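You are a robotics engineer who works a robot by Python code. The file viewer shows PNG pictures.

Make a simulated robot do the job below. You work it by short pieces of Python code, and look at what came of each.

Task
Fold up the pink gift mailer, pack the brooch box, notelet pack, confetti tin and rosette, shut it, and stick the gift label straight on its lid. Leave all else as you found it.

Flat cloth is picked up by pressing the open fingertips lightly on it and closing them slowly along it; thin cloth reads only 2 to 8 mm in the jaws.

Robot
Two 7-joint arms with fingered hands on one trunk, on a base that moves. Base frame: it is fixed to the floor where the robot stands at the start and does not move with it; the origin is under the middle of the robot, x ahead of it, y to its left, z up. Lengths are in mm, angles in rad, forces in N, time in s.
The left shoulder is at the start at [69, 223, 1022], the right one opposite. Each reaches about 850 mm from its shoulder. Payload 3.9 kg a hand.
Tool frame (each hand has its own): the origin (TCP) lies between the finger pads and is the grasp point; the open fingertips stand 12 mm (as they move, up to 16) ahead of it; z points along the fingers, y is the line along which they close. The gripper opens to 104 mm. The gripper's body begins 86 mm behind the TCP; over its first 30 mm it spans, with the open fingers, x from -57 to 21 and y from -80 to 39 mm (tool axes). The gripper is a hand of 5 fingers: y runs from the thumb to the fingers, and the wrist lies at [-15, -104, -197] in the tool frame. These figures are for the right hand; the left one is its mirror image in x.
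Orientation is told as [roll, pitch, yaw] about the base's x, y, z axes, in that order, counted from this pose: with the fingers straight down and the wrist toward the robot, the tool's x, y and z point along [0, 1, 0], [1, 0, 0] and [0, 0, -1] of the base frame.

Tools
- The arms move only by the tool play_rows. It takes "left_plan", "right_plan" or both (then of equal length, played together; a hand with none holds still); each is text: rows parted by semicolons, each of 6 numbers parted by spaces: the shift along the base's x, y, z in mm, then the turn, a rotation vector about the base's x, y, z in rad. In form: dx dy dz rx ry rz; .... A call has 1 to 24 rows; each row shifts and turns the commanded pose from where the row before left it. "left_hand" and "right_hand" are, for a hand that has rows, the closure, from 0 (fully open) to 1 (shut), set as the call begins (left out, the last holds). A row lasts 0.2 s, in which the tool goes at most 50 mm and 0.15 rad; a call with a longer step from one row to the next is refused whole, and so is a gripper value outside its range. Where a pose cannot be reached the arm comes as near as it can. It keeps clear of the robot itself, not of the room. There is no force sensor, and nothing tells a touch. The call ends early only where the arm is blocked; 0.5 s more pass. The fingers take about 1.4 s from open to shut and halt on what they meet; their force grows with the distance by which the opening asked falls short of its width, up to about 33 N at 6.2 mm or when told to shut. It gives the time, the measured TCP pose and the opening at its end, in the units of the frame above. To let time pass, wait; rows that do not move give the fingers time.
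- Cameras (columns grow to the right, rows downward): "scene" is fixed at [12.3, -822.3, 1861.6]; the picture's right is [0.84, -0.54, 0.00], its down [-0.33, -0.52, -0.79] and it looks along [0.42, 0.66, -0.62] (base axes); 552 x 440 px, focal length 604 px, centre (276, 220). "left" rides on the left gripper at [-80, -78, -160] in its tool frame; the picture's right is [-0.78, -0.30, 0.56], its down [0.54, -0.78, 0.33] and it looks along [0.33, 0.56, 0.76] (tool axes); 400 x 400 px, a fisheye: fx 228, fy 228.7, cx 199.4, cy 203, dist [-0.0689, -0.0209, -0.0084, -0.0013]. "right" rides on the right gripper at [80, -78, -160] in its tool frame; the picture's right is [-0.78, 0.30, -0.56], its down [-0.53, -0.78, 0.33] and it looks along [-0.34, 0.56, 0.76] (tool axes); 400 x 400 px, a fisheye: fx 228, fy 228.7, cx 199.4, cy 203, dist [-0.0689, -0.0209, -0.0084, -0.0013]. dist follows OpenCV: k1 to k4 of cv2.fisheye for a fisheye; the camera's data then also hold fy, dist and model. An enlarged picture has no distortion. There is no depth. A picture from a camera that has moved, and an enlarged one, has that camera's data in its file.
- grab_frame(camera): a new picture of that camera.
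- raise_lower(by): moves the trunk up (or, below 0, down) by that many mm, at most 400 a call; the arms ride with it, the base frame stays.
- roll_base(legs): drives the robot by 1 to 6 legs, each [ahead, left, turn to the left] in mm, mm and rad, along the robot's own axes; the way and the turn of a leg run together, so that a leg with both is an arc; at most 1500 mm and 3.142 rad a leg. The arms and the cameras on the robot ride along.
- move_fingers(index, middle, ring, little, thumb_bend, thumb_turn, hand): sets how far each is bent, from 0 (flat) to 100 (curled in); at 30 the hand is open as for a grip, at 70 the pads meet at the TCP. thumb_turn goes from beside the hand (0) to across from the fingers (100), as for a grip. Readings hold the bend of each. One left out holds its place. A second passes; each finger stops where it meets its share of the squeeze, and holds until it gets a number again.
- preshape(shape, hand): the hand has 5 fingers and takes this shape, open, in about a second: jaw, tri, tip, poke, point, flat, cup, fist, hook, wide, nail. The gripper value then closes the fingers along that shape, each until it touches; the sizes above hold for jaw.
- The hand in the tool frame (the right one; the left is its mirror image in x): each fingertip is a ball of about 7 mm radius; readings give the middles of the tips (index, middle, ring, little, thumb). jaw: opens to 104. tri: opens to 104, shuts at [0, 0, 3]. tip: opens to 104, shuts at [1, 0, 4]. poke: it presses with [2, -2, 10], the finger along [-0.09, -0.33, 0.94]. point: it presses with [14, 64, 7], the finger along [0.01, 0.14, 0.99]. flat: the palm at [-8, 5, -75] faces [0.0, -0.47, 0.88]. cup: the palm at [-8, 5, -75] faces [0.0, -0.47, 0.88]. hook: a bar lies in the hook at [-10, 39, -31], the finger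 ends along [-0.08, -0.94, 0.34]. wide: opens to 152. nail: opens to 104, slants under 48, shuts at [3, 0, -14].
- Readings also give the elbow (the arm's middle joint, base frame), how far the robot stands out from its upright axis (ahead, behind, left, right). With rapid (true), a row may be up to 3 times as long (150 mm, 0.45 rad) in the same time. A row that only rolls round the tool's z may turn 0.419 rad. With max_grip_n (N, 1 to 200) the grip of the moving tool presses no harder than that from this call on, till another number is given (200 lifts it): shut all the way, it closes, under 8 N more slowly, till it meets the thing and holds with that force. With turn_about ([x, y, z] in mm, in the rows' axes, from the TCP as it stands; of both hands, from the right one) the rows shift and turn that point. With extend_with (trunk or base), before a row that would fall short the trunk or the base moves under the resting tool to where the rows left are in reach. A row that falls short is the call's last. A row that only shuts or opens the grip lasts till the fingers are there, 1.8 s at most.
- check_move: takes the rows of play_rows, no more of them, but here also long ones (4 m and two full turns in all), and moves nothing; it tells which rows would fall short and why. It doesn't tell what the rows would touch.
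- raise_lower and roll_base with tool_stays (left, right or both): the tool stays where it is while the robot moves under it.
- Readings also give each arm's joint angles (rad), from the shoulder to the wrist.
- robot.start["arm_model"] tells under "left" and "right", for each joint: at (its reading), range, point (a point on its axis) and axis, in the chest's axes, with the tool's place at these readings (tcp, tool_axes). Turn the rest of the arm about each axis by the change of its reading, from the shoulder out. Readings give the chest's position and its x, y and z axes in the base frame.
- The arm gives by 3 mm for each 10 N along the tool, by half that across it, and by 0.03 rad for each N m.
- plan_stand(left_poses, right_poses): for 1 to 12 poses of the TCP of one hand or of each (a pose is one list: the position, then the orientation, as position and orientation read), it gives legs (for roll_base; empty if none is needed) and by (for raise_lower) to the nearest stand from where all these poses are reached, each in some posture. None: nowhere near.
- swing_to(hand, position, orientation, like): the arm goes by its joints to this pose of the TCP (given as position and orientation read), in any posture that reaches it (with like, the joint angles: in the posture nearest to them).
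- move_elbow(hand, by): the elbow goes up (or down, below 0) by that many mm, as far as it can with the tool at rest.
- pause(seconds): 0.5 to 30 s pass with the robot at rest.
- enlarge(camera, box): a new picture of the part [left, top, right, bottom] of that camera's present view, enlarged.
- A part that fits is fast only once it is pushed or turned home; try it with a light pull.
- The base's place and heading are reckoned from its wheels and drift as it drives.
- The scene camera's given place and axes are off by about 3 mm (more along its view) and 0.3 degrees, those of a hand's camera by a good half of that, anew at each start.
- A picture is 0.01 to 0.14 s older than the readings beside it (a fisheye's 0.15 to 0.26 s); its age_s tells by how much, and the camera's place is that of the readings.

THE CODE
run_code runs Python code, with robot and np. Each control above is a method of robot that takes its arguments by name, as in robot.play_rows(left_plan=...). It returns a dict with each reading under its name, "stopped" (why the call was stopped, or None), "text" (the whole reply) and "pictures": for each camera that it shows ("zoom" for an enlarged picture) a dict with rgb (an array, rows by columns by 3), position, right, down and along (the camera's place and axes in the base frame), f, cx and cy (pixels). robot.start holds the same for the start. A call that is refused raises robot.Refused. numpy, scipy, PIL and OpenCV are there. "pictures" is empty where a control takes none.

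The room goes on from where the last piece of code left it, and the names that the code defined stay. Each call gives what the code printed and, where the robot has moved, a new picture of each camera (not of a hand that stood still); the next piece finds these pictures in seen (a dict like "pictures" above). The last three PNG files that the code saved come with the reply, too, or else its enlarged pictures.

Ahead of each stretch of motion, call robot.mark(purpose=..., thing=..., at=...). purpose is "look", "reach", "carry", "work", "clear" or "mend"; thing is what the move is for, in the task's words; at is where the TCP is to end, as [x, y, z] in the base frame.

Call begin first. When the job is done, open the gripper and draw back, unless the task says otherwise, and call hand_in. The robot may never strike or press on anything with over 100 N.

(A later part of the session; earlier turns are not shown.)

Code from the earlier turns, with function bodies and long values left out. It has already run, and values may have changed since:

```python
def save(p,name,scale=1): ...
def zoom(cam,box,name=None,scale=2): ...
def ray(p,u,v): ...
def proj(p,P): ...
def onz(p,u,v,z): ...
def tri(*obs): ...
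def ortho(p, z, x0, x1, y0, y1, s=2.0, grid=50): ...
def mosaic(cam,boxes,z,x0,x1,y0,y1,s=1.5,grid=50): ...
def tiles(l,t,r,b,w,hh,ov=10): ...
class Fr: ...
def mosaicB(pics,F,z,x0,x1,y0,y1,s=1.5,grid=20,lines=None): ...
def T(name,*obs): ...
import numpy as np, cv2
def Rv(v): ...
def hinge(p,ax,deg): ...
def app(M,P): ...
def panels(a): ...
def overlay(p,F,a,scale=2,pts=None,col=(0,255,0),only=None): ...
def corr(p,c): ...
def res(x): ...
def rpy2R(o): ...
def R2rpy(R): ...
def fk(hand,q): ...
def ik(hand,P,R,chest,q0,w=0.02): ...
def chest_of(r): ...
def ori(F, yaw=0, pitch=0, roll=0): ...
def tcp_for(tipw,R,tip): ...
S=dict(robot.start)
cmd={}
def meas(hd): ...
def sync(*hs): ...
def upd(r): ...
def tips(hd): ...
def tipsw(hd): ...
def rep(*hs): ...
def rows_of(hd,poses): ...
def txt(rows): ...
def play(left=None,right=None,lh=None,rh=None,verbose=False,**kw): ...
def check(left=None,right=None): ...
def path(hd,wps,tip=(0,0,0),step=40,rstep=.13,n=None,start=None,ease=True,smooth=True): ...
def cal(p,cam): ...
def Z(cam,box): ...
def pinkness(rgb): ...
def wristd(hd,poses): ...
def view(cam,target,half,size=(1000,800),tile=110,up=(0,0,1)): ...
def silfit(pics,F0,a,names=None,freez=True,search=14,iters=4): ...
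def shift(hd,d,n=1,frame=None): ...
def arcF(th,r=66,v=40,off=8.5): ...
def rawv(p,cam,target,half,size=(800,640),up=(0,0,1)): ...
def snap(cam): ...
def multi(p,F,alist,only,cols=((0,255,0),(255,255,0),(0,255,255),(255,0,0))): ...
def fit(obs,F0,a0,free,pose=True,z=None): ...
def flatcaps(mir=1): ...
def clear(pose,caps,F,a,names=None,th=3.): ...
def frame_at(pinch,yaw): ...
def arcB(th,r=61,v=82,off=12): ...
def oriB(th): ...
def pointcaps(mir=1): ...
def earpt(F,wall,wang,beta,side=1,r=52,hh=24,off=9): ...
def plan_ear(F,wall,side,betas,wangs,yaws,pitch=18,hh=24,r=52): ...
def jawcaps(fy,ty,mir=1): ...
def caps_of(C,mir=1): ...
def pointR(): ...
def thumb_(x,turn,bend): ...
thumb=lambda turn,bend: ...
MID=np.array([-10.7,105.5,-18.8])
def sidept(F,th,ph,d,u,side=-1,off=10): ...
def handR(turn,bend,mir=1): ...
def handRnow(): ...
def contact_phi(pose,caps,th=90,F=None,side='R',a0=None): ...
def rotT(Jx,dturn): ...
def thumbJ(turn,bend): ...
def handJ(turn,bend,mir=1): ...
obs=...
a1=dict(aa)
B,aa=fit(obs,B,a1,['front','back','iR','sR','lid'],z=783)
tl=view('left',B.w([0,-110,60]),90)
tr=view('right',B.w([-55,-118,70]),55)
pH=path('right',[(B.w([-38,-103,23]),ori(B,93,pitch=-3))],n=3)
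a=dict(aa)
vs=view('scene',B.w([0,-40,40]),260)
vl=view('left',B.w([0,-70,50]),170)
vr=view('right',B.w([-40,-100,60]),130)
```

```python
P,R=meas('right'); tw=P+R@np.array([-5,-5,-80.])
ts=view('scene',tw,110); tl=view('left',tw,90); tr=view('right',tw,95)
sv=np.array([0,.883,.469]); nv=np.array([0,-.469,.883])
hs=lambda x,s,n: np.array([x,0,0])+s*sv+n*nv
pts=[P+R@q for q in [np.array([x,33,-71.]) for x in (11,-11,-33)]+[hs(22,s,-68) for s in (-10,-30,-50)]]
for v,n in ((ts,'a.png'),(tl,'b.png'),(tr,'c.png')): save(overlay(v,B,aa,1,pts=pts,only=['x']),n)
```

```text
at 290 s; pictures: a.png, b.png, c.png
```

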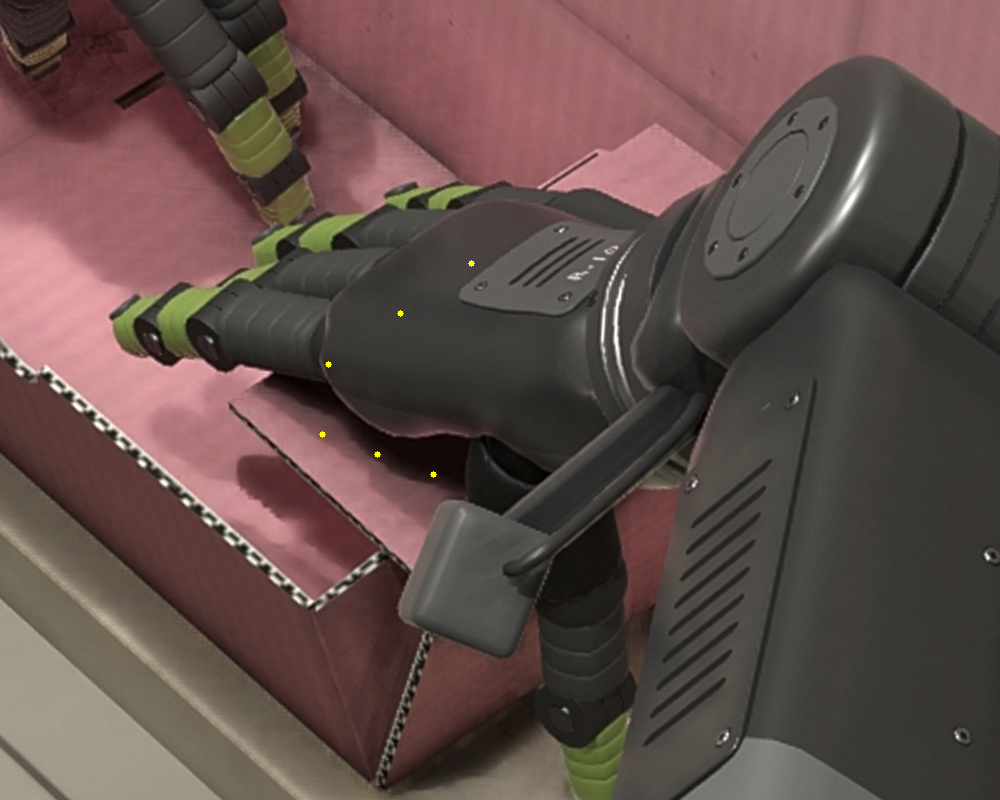

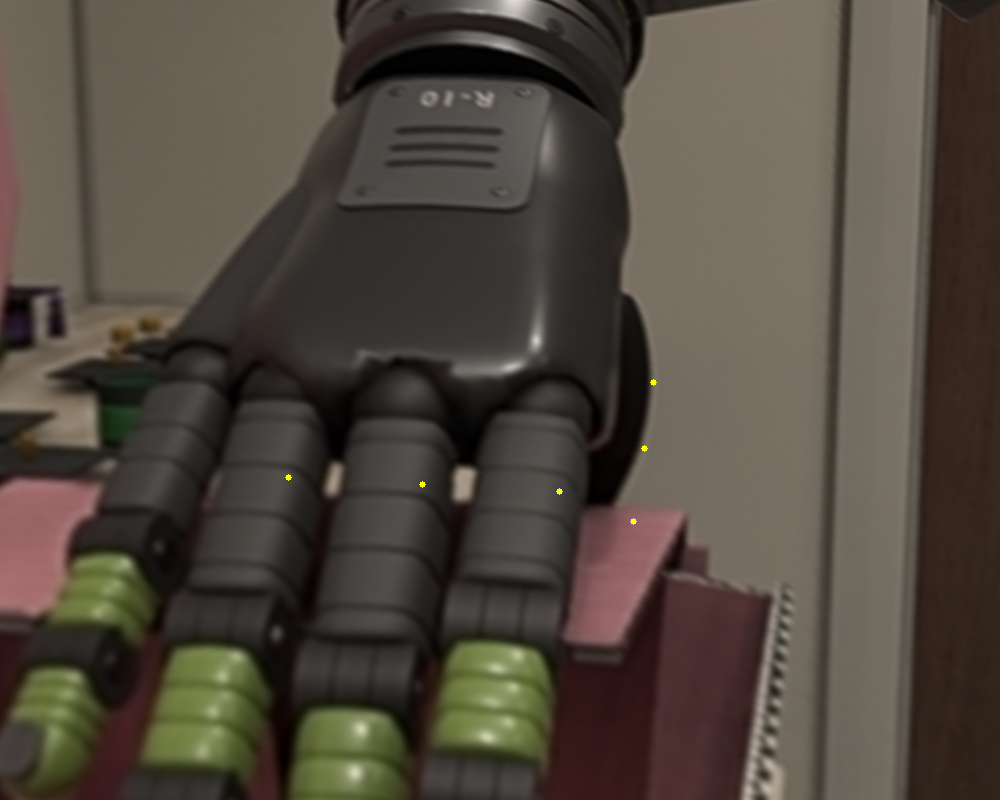

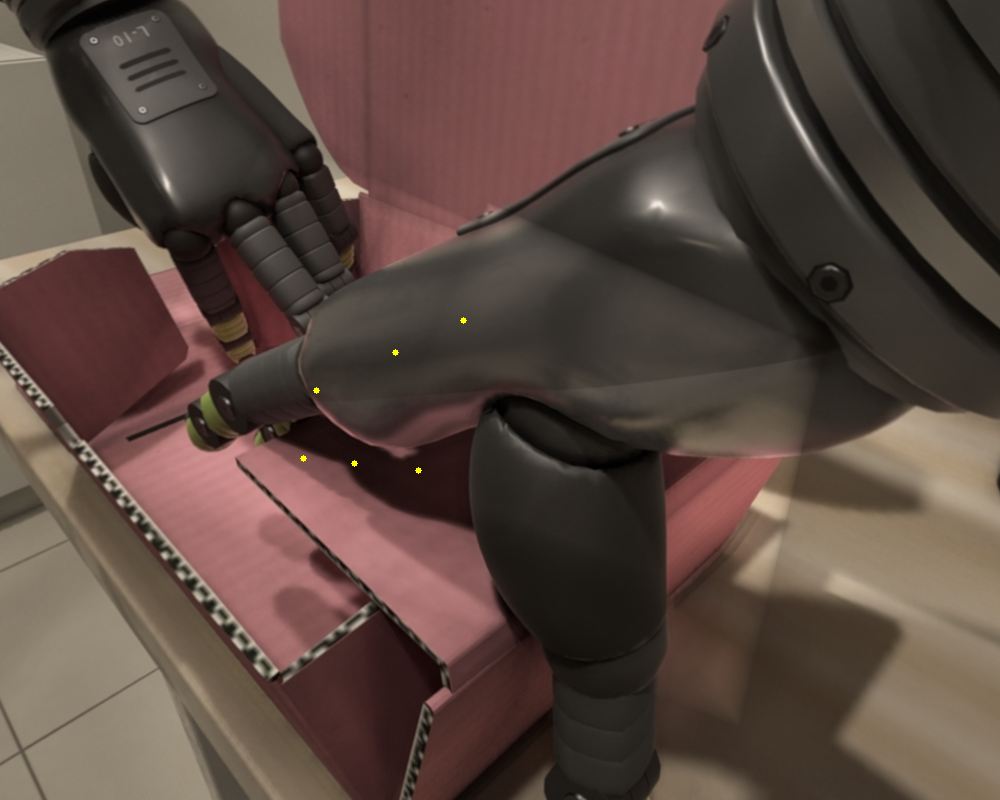

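```python
for nmj,o in dict(MCPi=[(tl,547,420),(ts,345,335),(tr,350,358)],PIPscrew=[(tl,566,625),(ts,207,346),(tr,222,402)],DIPscrew=[(ts,152,340),(tr,199,432)],pad=[(ts,385,434),(tr,400,450)],pad2=[(ts,470,438),(tr,485,420)],edge=[(tl,612,420),(ts,365,390),(tr,355,400)]).items():
    X,e=tri(*o); q=(X-P)@R; print(nmj,q,'s,n',(q@sv).round(1),(q@nv).round(1),e,B.l(X))
```

```text
MCPi [  7.6  28.5 -81.1] s,n -12.9 -84.9 [0.7, 2.4, 2.7] [-47.4 -79.5 109.3]
PIPscrew [ 18.1  63.9 -56.7] s,n 29.9 -80.1 [2.0, 1.5, 0.8] [-59.5 -43.2  86.8]
DIPscrew [ 15.2  89.1 -31.8] s,n 63.7 -69.8 [0.8, 0.8] [-57.7 -16.6  63.4]
pad [  8.2  13.8 -63.1] s,n -17.4 -62.2 [2.8, 2.8] [-47.  -93.1  90.5]
pad2 [ 11.8 -14.9 -89.7] s,n -55.2 -72.2 [1.5, 1.5] [ -49.4 -123.4  115.3]
edge [ 15.9  15.1 -80.5] s,n -24.5 -78.2 [1.4, 1.5, 1.8] [-54.9 -93.2 107.9]
at 290 s; pictures: none, as the robot has not moved
```

```python
PAD=hs(-10,-27,-84); TT=np.array([48,26,-28.])
def hand2(turn,bend,fb=0,mir=1):
    Jx=thumbJ(turn,bend)
    C=[(Jx[3],Jx[2],8.5,9),(Jx[2],Jx[1],9,11),((12,96,-24),(8,28,-81),7,10),((-11,105,-19),(-11,31,-79),7,10),((-33,98,-24),(-30,28,-81),7,10),((-54,76,-36),(-47,22,-84),7,9),
       (hs(6,-27,-84),hs(-42,-30,-84),16,16),(hs(-15,-50,-86),hs(-15,-95,-95),14,25),((-15,-60,-140),(-15,-104,-197),38,45),((80,-78,-160),(80,-78,-161),24,24),(Jx[1],Jx[0],13,16)]
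    return caps_of(C,mir)
robot.mark(purpose='mend',thing='front wall of the pink gift mailer',at=B.w([-46,-103,27]).round().tolist())
r=upd(robot.move_fingers(thumb_bend=30,thumb_turn=40,hand='right')); print(S['right_bend'])
pI=path('right',[(B.w([-46,-105,26]),ori(B,92,pitch=-7))],n=2)
r=play(right=pI); print(S['right_bend'])
if S['right_bend'][5]<55:
    r=upd(robot.move_fingers(thumb_bend=88,thumb_turn=42,hand='right')); print(S['right_bend'],tips('right')[4])
    if S['right_bend'][4]<80: r=upd(robot.pause(seconds=.6))
rep(); print(B.l(tipsw('right')).round(),tips('right')[4])
a=dict(aa)
vs=view('scene',B.w([0,-40,40]),260); vl=view('left',B.w([0,-70,50]),170); vr=view('right',B.w([-40,-100,60]),130)
save(overlay(vs,B,a,1),'a.png'); save(overlay(vl,B,a,1),'b.png'); save(overlay(vr,B,a,1),'c.png')
```

```text
[0.0, 0.0, 4.0, 0.0, 32.0, 61.0]
[0.0, 3.0, 4.0, 3.0, 15.0, 35.0]
[0.0, 2.0, 4.0, 0.0, 87.0, 22.0] [ 56.3  18.7 -23. ]
left TCP(T) [-44.9  55.3  18.1] err [-1.8 -3.8  4.9] rot mrad [-18.3  -0.1  -6.7] gap 0.0 q [1.32, 0.53, -1.86, 1.6, 1.38, -0.64, -0.63] elbow [-201.   374.8  351.3]
    tips(T) [[-50.2, 55.8, 12.2], [-37.3, -25.2, 9.8], [-22.2, -5.3, 15.3], [-7.3, 34.7, 37.8], [-42.1, 65.2, 18.5]] bend [71.0, 18.0, 30.0, 66.0, 67.0, 100.0]
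right TCP(T) [-110.8 -167.6   27.6] err [ 1.4 -0.7  0.6] rot mrad [ 1.9 -3.9 -5.2] gap 74.0 q [0.59, 0.86, -0.88, 1.67, 1.66, -1.08, -1.16] elbow [-349.2 -456.5  248.5]
    tips(T) [[-123.4, -75.6, 63.0], [-101.6, -68.6, 53.9], [-80.5, -77.1, 56.8], [-58.5, -95.3, 73.4], [-167.3, -152.4, 52.5]] bend [0.0, 2.0, 4.0, 0.0, 87.0, 22.0]
[[ -59.  -14.   62.]
 [ -38.   -7.   53.]
 [ -16.  -15.   56.]
 [   6.  -32.   72.]
 [-101.  -92.   52.]] [ 56.3  18.7 -23. ]
at 294 s; pictures: scene, right, a.png, b.png, c.png
```

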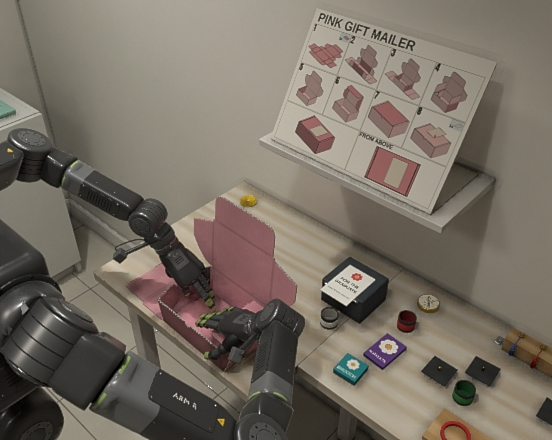

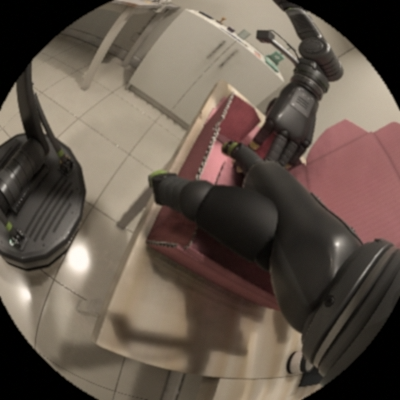

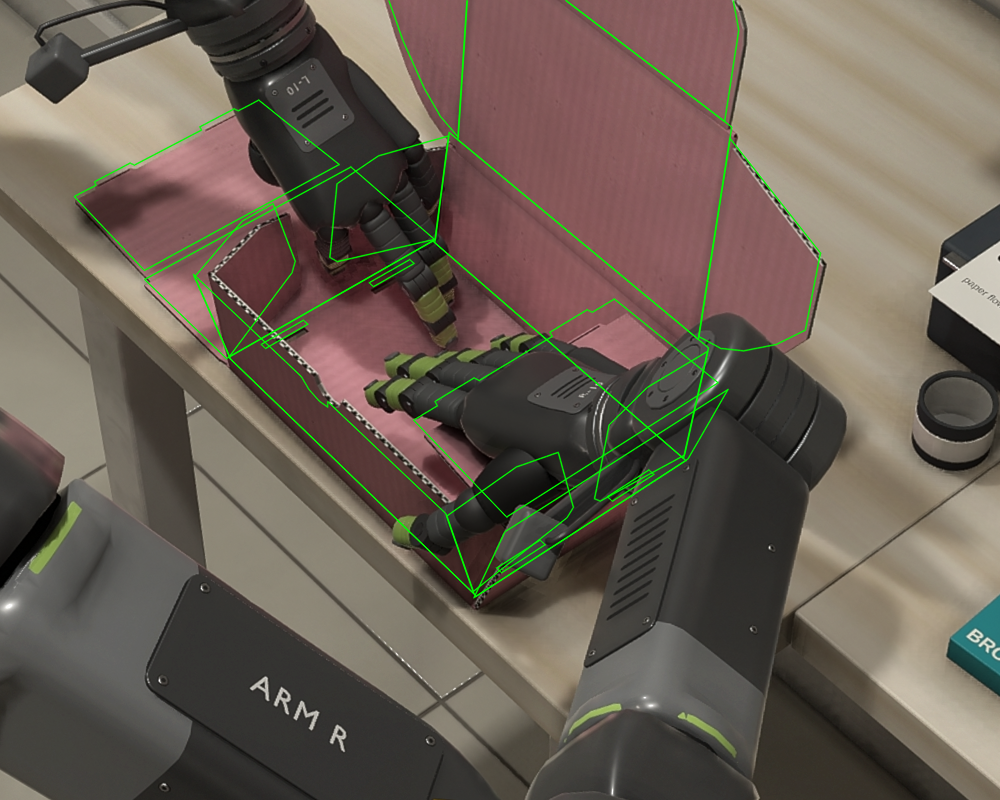

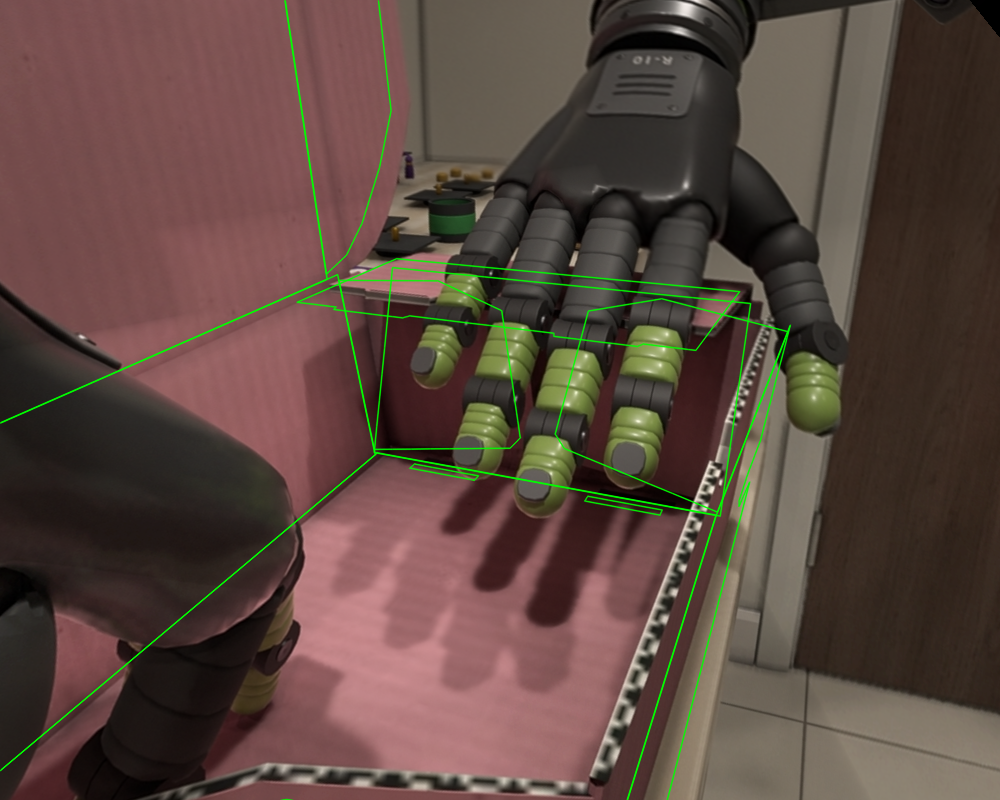

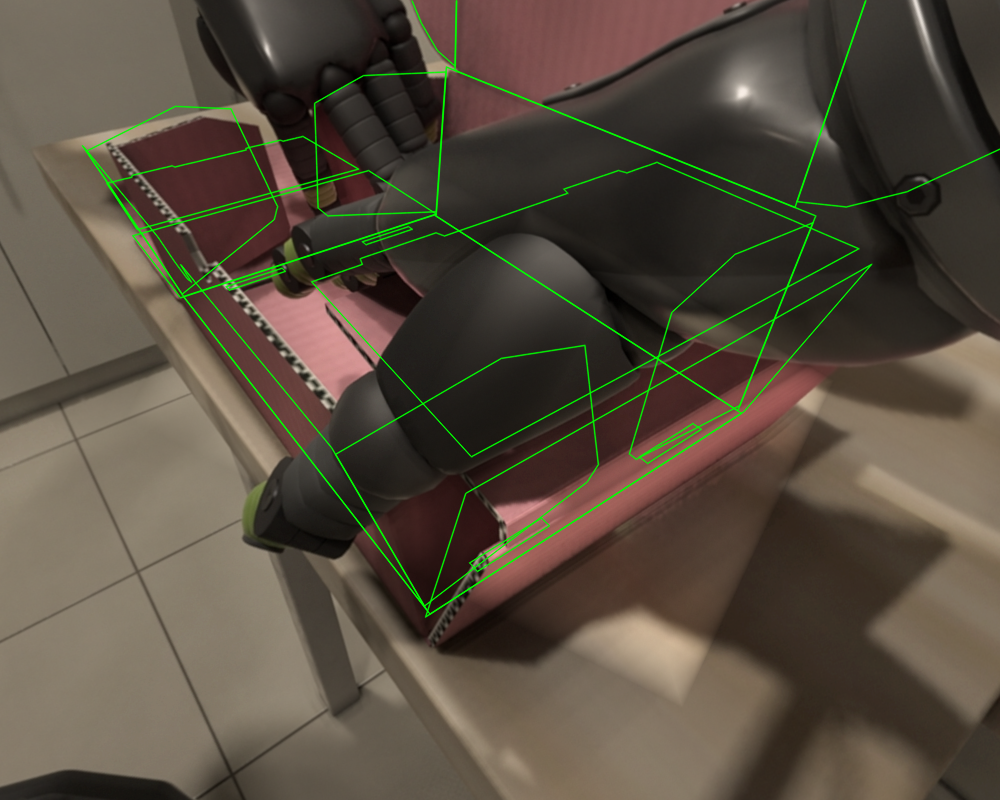

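```python
obs=[(vs,(76,198),'iL',11),(vs,(212,275),'front',2),(vs,(627,313),'iR',2),(vs,(426,431),'iR',11),(vs,(736,134),'lid',3),(vs,(476,606),'base',0),(vs,(825,264),'wR',5),(vs,(289,215),'efL',3),
(vr,(110,146),'front',2),(vr,(431,644),'base',0),(vr,(484,556),'sR',3),(vr,(326,306),'iR',11),(vr,(505,520),'iR',0),
(vl,(770,320),'front',8),(vl,(333,285),'iR',2),(vl,(707,334),'iR',11),(vl,(596,786),'front',2)]
a1=dict(aa); a1.update(front=87,sR=62,iR=110)
B,aa=fit(obs,B,a1,['front','back','iR','sR','lid','efL'],z=783)
print(B.l(tipsw('right')).round(), B.l(tipsw('left')).round())
P,R=meas('right'); print('pad',B.l(P+R@PAD),'TCP',B.l(P)); print(np.round(panels(aa)['iR'][[0,11]]),np.round(panels(aa)['sR'][3]))
for t,b in ((36,84),(40,84),(44,82),(44,84),(48,82)): print(t,b,thumbJ(t,b)[3].round(),B.l(P+thumbJ(t,b)@R.T).round().tolist())
save(overlay(vs,B,aa,1),'a.png'); save(overlay(vr,B,aa,1),'b.png')
```

```text
fit T [-67.  -68.9   1. ] yaw -1.56 {'front': 85.3, 'back': 82.4, 'ebL': 78.3, 'efL': 71.9, 'lid': 1.9, 'efR': 88.0, 'ebR': 88.0, 'sR': 66.1, 'iR': 108.8} res mm [2.6 2.4 1.  2.7 1.  0.7 0.4 1.4 3.  2.9 1.3 1.2 1.4 2.4 1.7 2.7 1.4]
[[-56.  -8.  62.]
 [-35.  -1.  53.]
 [-13.  -9.  56.]
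 [  9. -26.  72.]
 [-98. -86.  52.]] [[ 13. 125.  11.]
 [ 28.  44.   9.]
 [ 43.  65.  14.]
 [ 57. 105.  37.]
 [ 21. 135.  17.]]
pad [-31.7 -94.9 114.7] TCP [-41.1 -99.9  26.6]
[[ -69. -136.   77.]
 [ -66.  -61.   84.]] [ -73. -139.   72.]
36 84 [ 56.  22. -29.] [[-53.0, -136.0, 115.0], [-79.0, -127.0, 91.0], [-97.0, -104.0, 67.0], [-98.0, -84.0, 57.0]]
40 84 [ 54.  21. -26.] [[-53.0, -136.0, 115.0], [-77.0, -127.0, 89.0], [-94.0, -104.0, 64.0], [-96.0, -84.0, 55.0]]
44 82 [ 54.  17. -23.] [[-53.0, -136.0, 114.0], [-76.0, -129.0, 87.0], [-93.0, -107.0, 61.0], [-95.0, -88.0, 51.0]]
44 84 [ 51.  20. -24.] [[-53.0, -136.0, 114.0], [-76.0, -128.0, 87.0], [-92.0, -105.0, 62.0], [-93.0, -85.0, 53.0]]
48 82 [ 51.  16. -20.] [[-53.0, -136.0, 114.0], [-75.0, -129.0, 86.0], [-90.0, -107.0, 59.0], [-93.0, -88.0, 49.0]]
at 294 s; pictures: a.png, b.png
```

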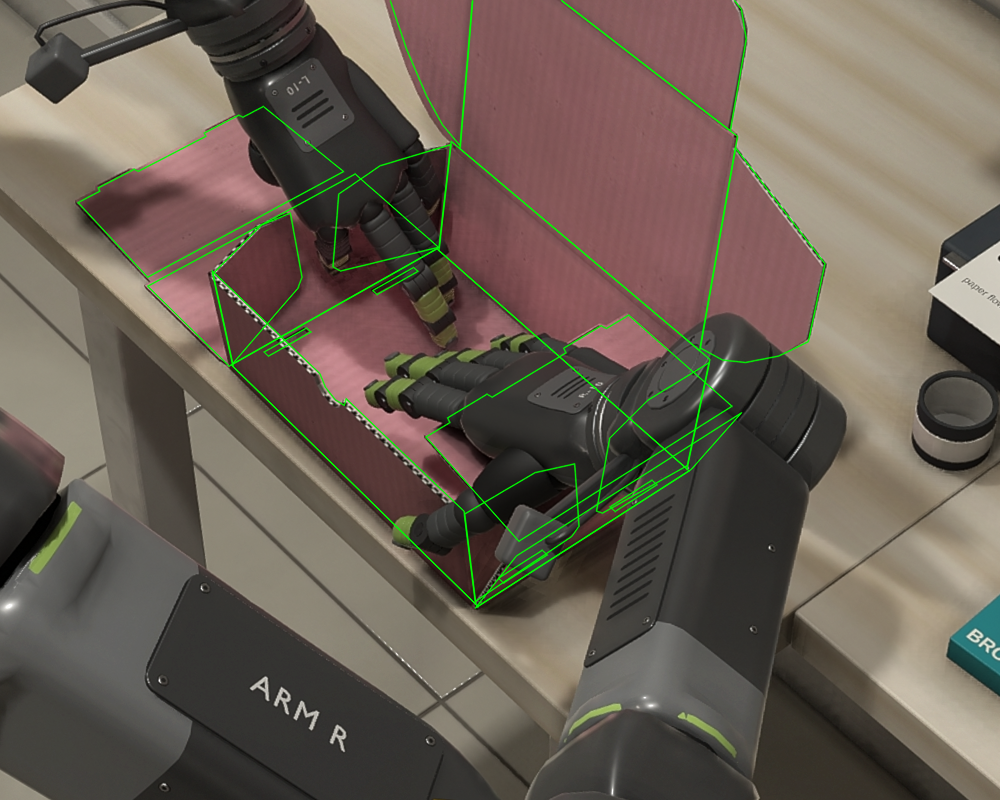

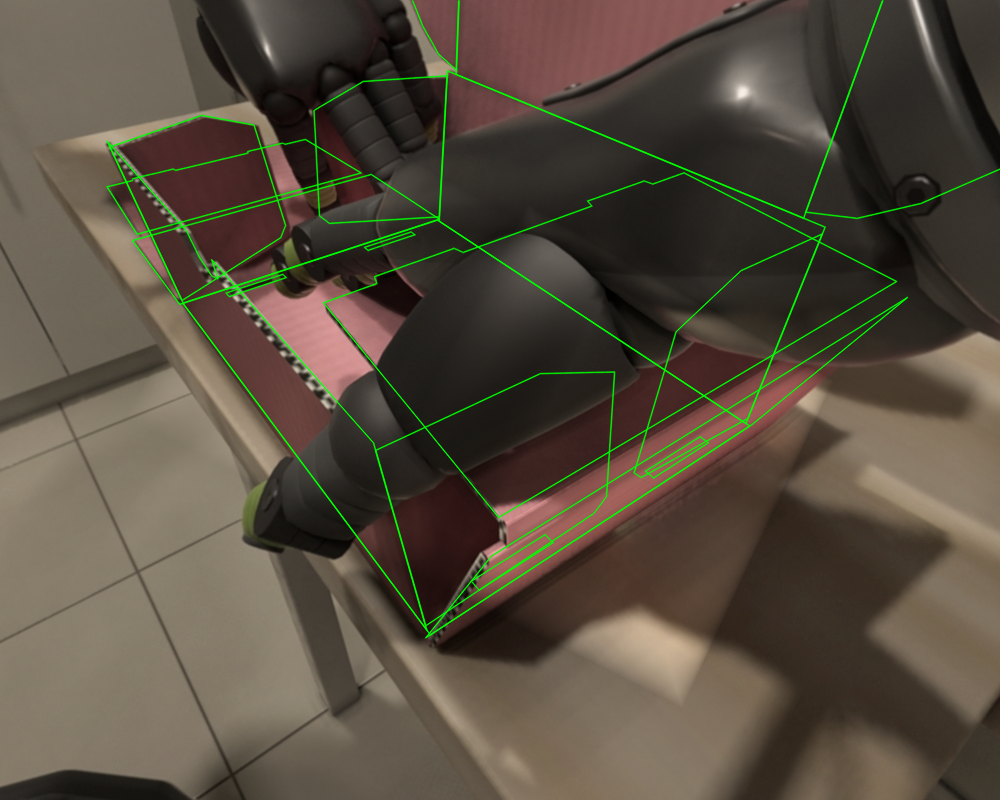

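```python
Jn=thumbJ(40,83); TT2=Jn[3]; cp=hand2(40,83); print(TT2)
def show(pose,a):
    c=clear(pose,cp,B,a,['front','sR','iR']); print('tip',B.l(pose[0]+pose[1]@TT2).round(),'MCP',B.l(pose[0]+pose[1]@Jn[1]).round(),'pad',B.l(pose[0]+pose[1]@PAD).round(),'mid',B.l(pose[0]+pose[1]@MID).round(),'wrist',B.l(pose[0]+pose[1]@np.array([-15,-104,-197.])).round(),c)
a=dict(aa); a['front']=83; show(meas('right'),a)
for tp,y,pt,th,ph in (((-95,-96,60),90,-20,64,105),((-93,-99,66),88,-36,62,95),((-91,-99,66),88,-52,62,88),((-91,-98,63),88,-56,64,88),((-91,-85,63),90,-54,78,80),((-91,-72,63),92,-52,90,72),((-91,-66,63),92,-52,90,72)):
    R_=ori(B,y,pitch=pt); a.update(sR=th,iR=ph); show((tcp_for(B.w(tp),R_,TT2),R_),a)
```

```text
[ 55.2  19.4 -25.6]
tip [-97. -86.  54.] MCP [ -78. -128.   89.] pad [-32. -95. 115.] mid [-34.   3.  58.] wrist [ -22. -227.  209.] {'front': (0, 1), 'sR': (6, 10), 'iR': (-1, 3), 'table': 49}
tip [-95. -96.  60.] MCP [ -77. -145.   84.] pad [ -30. -121.  116.] mid [-29. -13.  83.] wrist [ -25. -271.  179.] {'front': (5, 0), 'sR': (0, 10), 'iR': (-2, 3), 'table': 54}
tip [-93. -99.  66.] MCP [ -77. -154.   76.] pad [ -29. -140.  113.] mid [-25. -28. 111.] wrist [ -30. -302.  132.] {'front': (3, 0), 'sR': (-4, 1), 'iR': (-4, 5), 'table': 59}
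tip [-91. -99.  66.] MCP [ -75. -154.   60.] pad [ -28. -152.  101.] mid [-23. -43. 130.] wrist [ -28. -312.   74.] {'front': (1, 0), 'sR': (-4, 1), 'iR': (-5, 5), 'table': 32}
tip [-91. -98.  63.] MCP [ -75. -153.   54.] pad [ -28. -153.   94.] mid [-23. -47. 131.] wrist [ -28. -311.   57.] {'front': (2, 0), 'sR': (-2, 1), 'iR': (-3, 5), 'table': 15}
tip [-91. -85.  63.] MCP [ -73. -139.   56.] pad [ -26. -137.   96.] mid [-25. -29. 129.] wrist [ -21. -296.   64.] {'front': (-1, 1), 'sR': (-3, 1), 'iR': (-1, 5), 'table': 22}
tip [-91. -72.  63.] MCP [ -71. -126.   57.] pad [ -24. -120.   98.] mid [-27. -11. 127.] wrist [ -13. -280.   71.] {'front': (-8, 1), 'sR': (-4, 1), 'iR': (1, 5), 'table': 29}
tip [-91. -66.  63.] MCP [ -71. -120.   57.] pad [ -24. -114.   98.] mid [-27.  -5. 127.] wrist [ -13. -274.   71.] {'front': (-10, 1), 'sR': (-8, 1), 'iR': (-1, 5), 'table': 29}
at 294 s; pictures: none, as the robot has not moved
```

```python
W_=[((-96,-97,61),90,-20),((-96,-100,67),88,-36),((-95,-100,64),88,-52),((-95,-96,60),88,-54),((-96,-86,60),88,-53),((-97,-74,59),89,-52)]
pJ=path('right',[(B.w(t),ori(B,y,pitch=p)) for t,y,p in W_],tip=TT2,step=9,rstep=.12); print(len(pJ),wristd('right',pJ))
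a.update(sR=90,iR=72,front=86); show(pJ[-1],a)
rc=check(right=pJ)
if 'every row' in rc['text']:
    robot.mark(purpose='work',thing='right side wall of the pink gift mailer',at=pJ[-1][0].round().tolist())
    r=play(right=pJ); rep(); print(B.l(tipsw('right')).round(),tips('right')[4])
    vs=view('scene',B.w([0,-40,40]),260); vl=view('left',B.w([0,-70,50]),170); vr=view('right',B.w([-40,-100,60]),130)
    save(overlay(vs,B,a,1),'a.png'); save(overlay(vl,B,a,1),'b.png'); save(overlay(vr,B,a,1),'c.png')
```

```text
11 [460, 470, 481, 492, 505, 522, 540, 552, 547, 544, 543]
tip [-97. -74.  59.] MCP [ -80. -129.   53.] pad [ -33. -126.   94.] mid [-30. -17. 123.] wrist [ -30. -286.   67.] {'front': (3, 1), 'sR': (4, 1), 'iR': (-1, 5), 'table': 25}
every row is in reach
right fingertips at the last pose, as now bent (base frame): [[364.0, 21.0, 902.0], [383.0, 35.0, 908.0], [405.0, 33.0, 896.0], [431.0, 13.0, 891.0], [332.0, -34.0, 845.0]]
left TCP(T) [-44.6  58.   18.1] err [-1.5 -1.1  4.9] rot mrad [-15.4  -2.3   4. ] gap 0.0 q [1.32, 0.53, -1.86, 1.6, 1.37, -0.64, -0.62] elbow [-206.1  376.3  351.5]
    tips(T) [[-49.9, 58.5, 12.2], [-33.9, -21.4, 9.1], [-21.3, -2.4, 15.2], [-6.8, 37.7, 37.8], [-43.3, 68.3, 18.5]] bend [71.0, 18.0, 30.0, 67.0, 67.0, 100.0]
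right TCP(T) [-110.8 -141.8   35.2] err [-0.4 -7.4  6.2] rot mrad [ -5.6  -1.  -13.7] gap 71.1 q [0.32, 0.65, -0.57, 1.24, 2.38, -1.29, -1.89] elbow [-386.7 -412.7  184.8]
    tips(T) [[-120.2, -100.5, 125.1], [-97.7, -90.1, 117.2], [-77.2, -99.8, 119.3], [-57.9, -125.6, 114.3], [-167.7, -147.0, 69.8]] bend [0.0, 5.0, 4.0, 4.0, 99.0, 27.0]
[[-52. -33. 124.]
 [-30. -22. 116.]
 [ -9. -31. 118.]
 [ 11. -56. 113.]
 [-99. -81.  69.]] [ 56.4  21.9 -28.2]
at 296 s; pictures: scene, right, a.png, b.png, c.png
```

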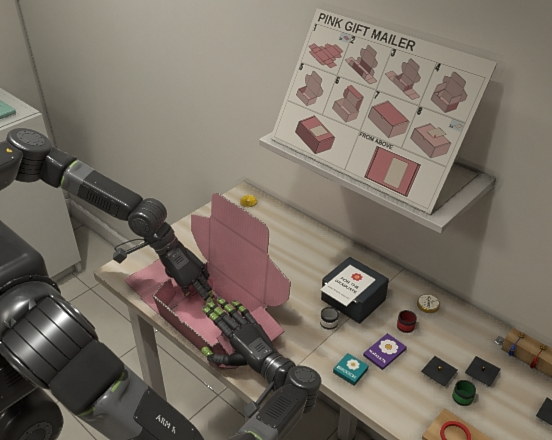

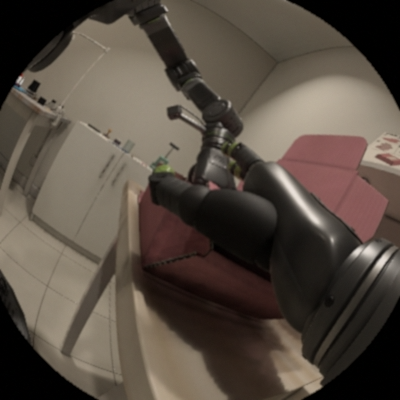

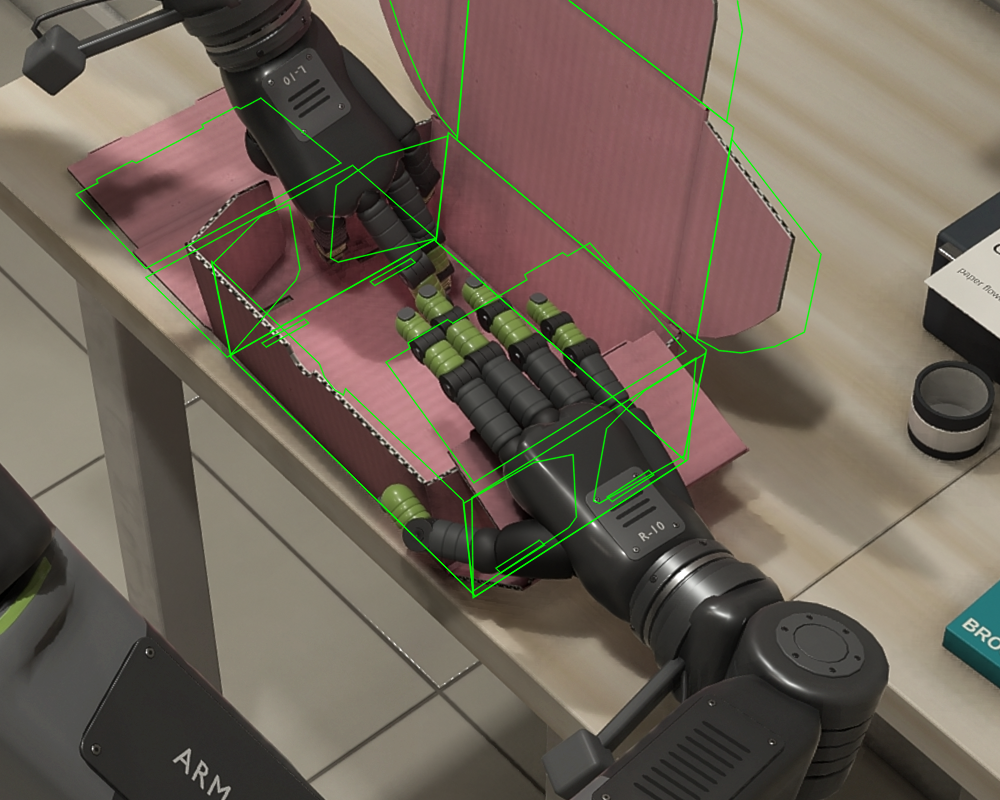

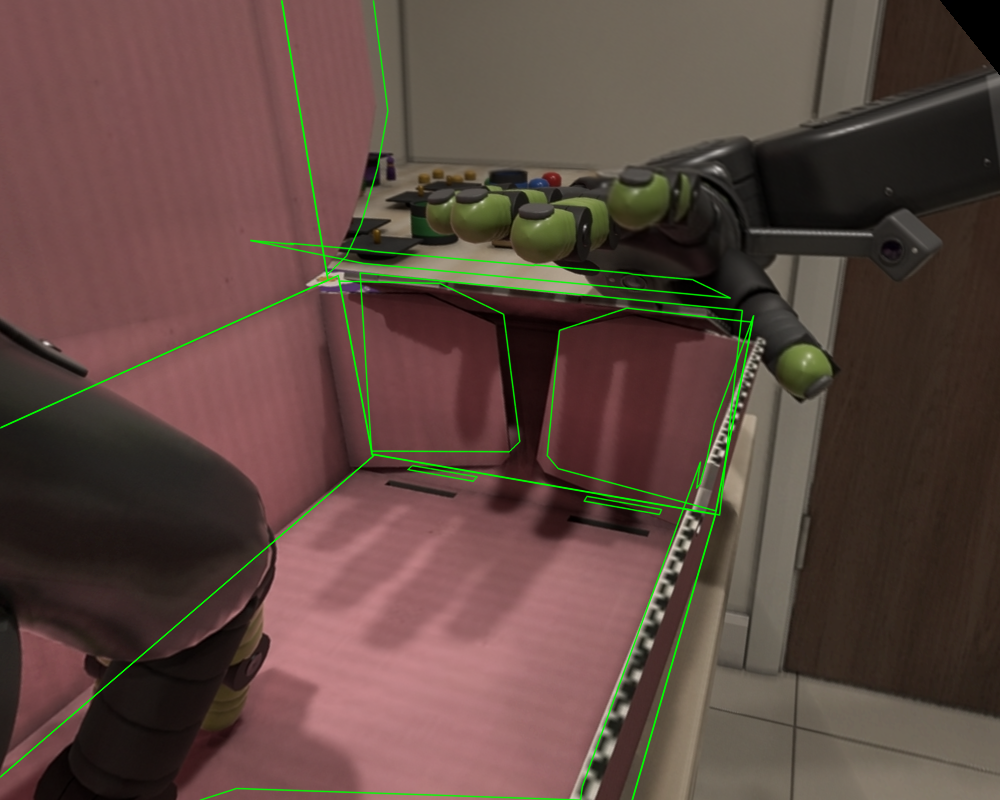

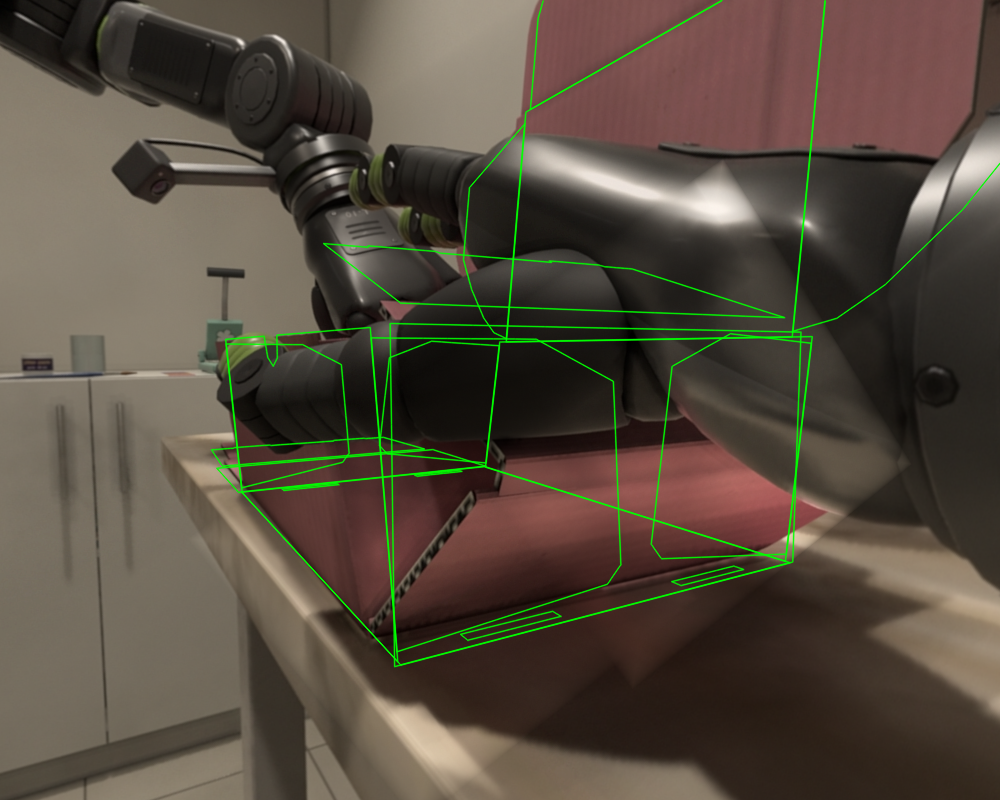

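```python
obs=[(vs,(68,171),'iL',11),(vs,(190,245),'front',2),(vs,(427,481),'front',8),(vs,(666,332),'iR',2),(vs,(471,432),'iR',11),(vs,(706,108),'lid',3),(vs,(794,236),'wR',5),(vs,(268,182),'efL',3),(vs,(747,450),'iR',1),
(vr,(374,630),'base',0),(vr,(473,494),'sR',3),(vr,(384,305),'iR',11),(vr,(498,445),'iR',0),
(vl,(762,341),'front',8),(vl,(358,470),'base',1),(vl,(542,458),'efR',2),(vl,(510,455),'ebR',2)]
a1=dict(aa); a1.update(front=85,sR=40,iR=110)
B,aa=fit(obs,B,a1,['front','back','iR','sR','lid','efL','efR','ebR'],z=783)
print(B.l(tipsw('right')).round(), B.l(tipsw('left')).round())
P,R=meas('right'); print('pad',B.l(P+R@PAD),'TCP',B.l(P)); print(np.round(panels(aa)['iR'][[0,11]]),np.round(panels(aa)['sR'][3]))
q=(B.w(panels(aa)['iR'][0])-P)@R; print('ridge in hand',q,q@sv,q@nv)
tr=view('right',B.w([-30,-150,60]),110); ts=view('scene',B.w([0,-140,60]),150)
save(overlay(vs,B,aa,1),'a.png'); save(overlay(tr,B,aa,1,only=['sR','iR']),'b.png'); save(ts,'c.png')
```

```text
fit T [-63.9 -51.2   1. ] yaw -2.7 {'front': 81.8, 'back': 83.7, 'ebL': 78.3, 'efL': 71.6, 'lid': 0.6, 'efR': 82.6, 'ebR': 81.2, 'sR': 37.0, 'iR': 117.1} res mm [ 0.7  1.6  1.4  4.8 12.7  1.7  0.9  0.8  1.   1.   2.3  2.3  3.4  1.9  1.5  0.6  0.2]
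[[ -54.  -52.  124.]
 [ -32.  -40.  116.]
 [ -11.  -49.  118.]
 [  10.  -74.  113.]
 [ -99. -101.   69.]] [[  9. 110.  11.]
 [ 29.  31.   8.]
 [ 40.  51.  14.]
 [ 53.  92.  37.]
 [ 15. 120.  17.]]
pad [ -33.3 -151.3  100.3] TCP [-42.6 -92.7  34.2]
[[ -69. -170.   54.]
 [ -66. -102.   87.]] [ -73. -171.   48.]
ridge in hand [ 25.5 -32.9 -72.9] -63.22122774929687 -48.94406595441037
at 296 s; pictures: a.png, b.png, c.png
```

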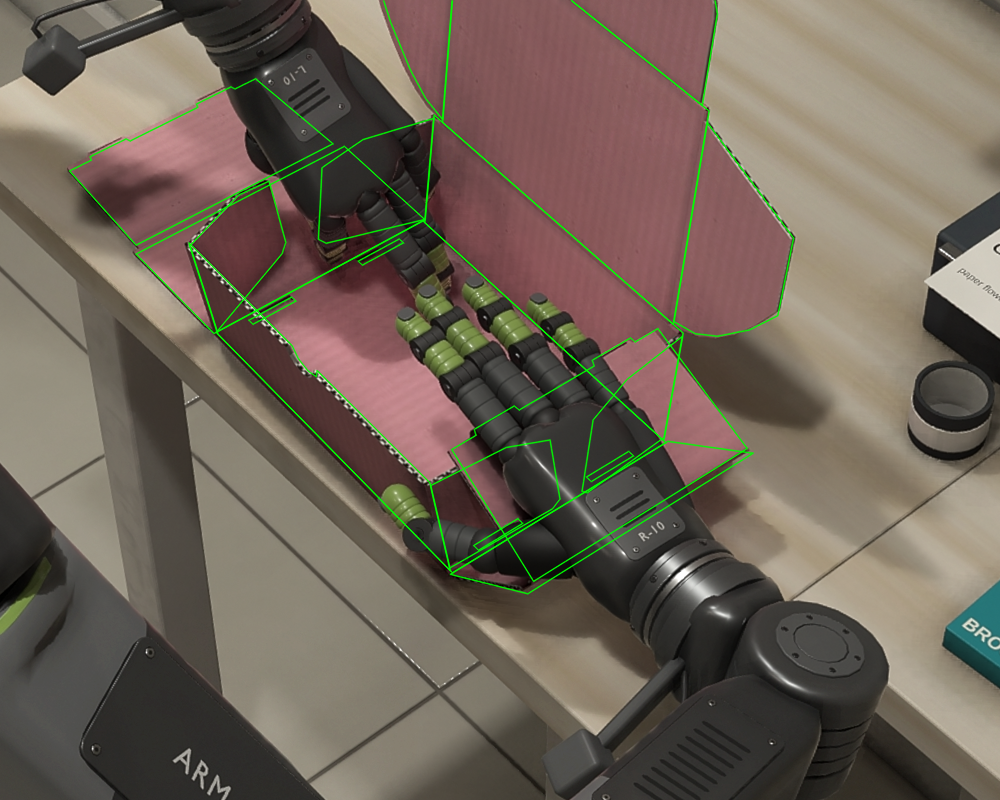

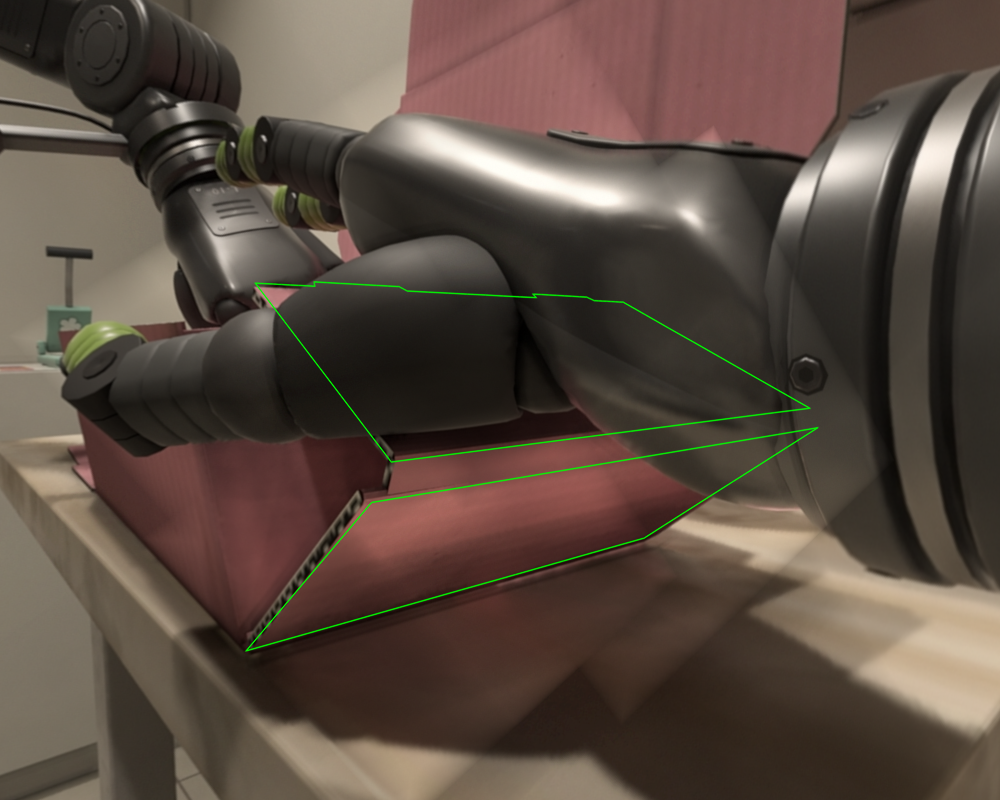

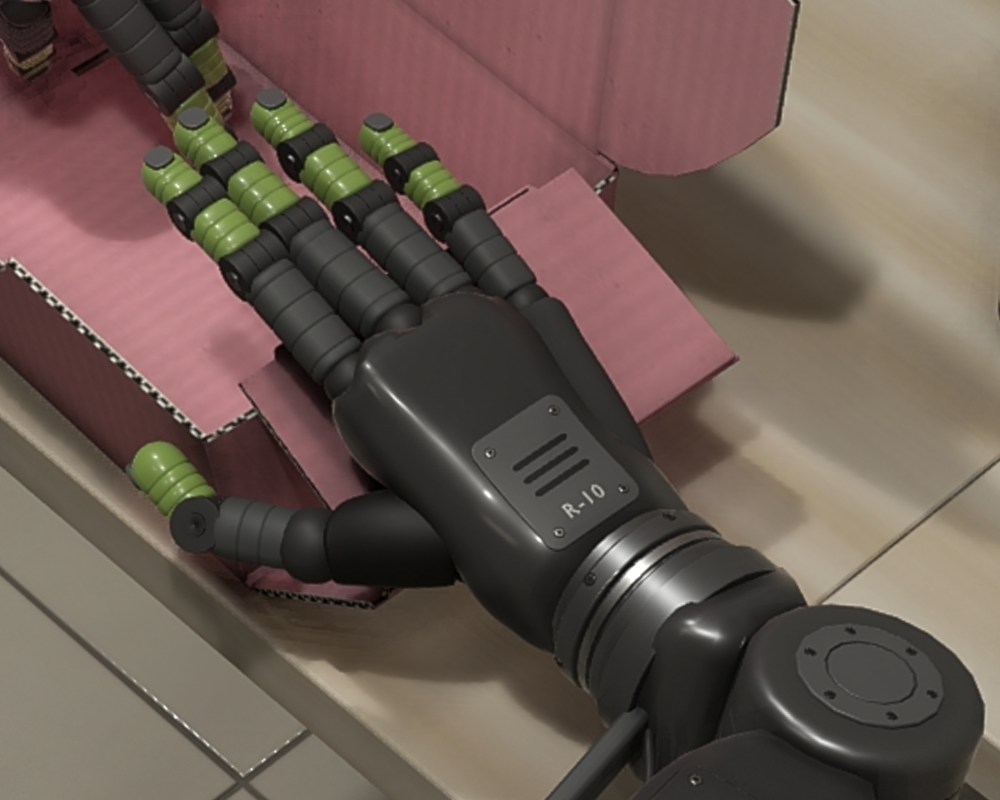

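```python
print(B.l(cmd['right'][0]))
pK=path('right',[(B.w([-42,-102,46]),ori(B,90,pitch=-48)),(B.w([-34,-135,58]),ori(B,90,pitch=-42)),(B.w([-20,-168,58]),ori(B,90,pitch=-36))],step=20)
robot.mark(purpose='mend',thing='right side wall of the pink gift mailer',at=pK[-1][0].round().tolist())
r=play(right=pK)
r=upd(robot.move_fingers(index=3,middle=3,ring=3,little=3,thumb_bend=62,thumb_turn=100,hand='right')); print(S['right_bend'])
rep(); print(B.l(tipsw('right')).round(),tips('right')[4])
a=dict(aa); a.update(sR=50,iR=65,front=72)
vs=view('scene',B.w([0,-40,40]),260); vl=view('left',B.w([0,-70,60]),190); vr=view('right',B.w([-20,-110,60]),160)
save(overlay(vs,B,a,1),'a.png'); save(overlay(vl,B,a,1),'b.png'); save(overlay(vr,B,a,1),'c.png')
```

```text
[-42.5 -85.3  28. ]
[4.0, 3.0, 0.0, 0.0, 38.0, 45.0]
left TCP(T) [-45.7  58.7  16.5] err [-2.6 -0.4  3.3] rot mrad [-18.3  -1.1   2.1] gap 0.0 q [1.32, 0.53, -1.86, 1.6, 1.37, -0.64, -0.62] elbow [-206.1  376.3  351.5]
    tips(T) [[-51.0, 59.2, 10.6], [-36.3, -22.9, 7.1], [-22.5, -1.7, 13.7], [-8.0, 38.4, 36.2], [-44.4, 69.1, 16.9]] bend [71.0, 17.0, 30.0, 67.0, 67.0, 100.0]
right TCP(T) [ -92.3 -219.2   59.7] err [-0.5 -1.1  0.7] rot mrad [ -0.6  -4.8 -11.3] gap 107.4 q [0.42, 0.85, -0.6, 1.34, 2.26, -1.27, -1.71] elbow [-382.5 -460.   235.2]
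    tips(T) [[-100.7, -155.4, 131.3], [-78.5, -145.4, 134.3], [-57.2, -156.2, 132.7], [-37.6, -181.9, 132.4], [-146.8, -237.1, 53.5]] bend [4.0, 3.0, 0.0, 0.0, 38.0, 45.0]
[[ -32. -106.  130.]
 [ -10.  -95.  133.]
 [  12. -105.  132.]
 [  32. -129.  131.]
 [ -74. -190.   52.]] [ 53.3 -20.6  -7.6]
at 299 s; pictures: scene, right, a.png, b.png, c.png
```

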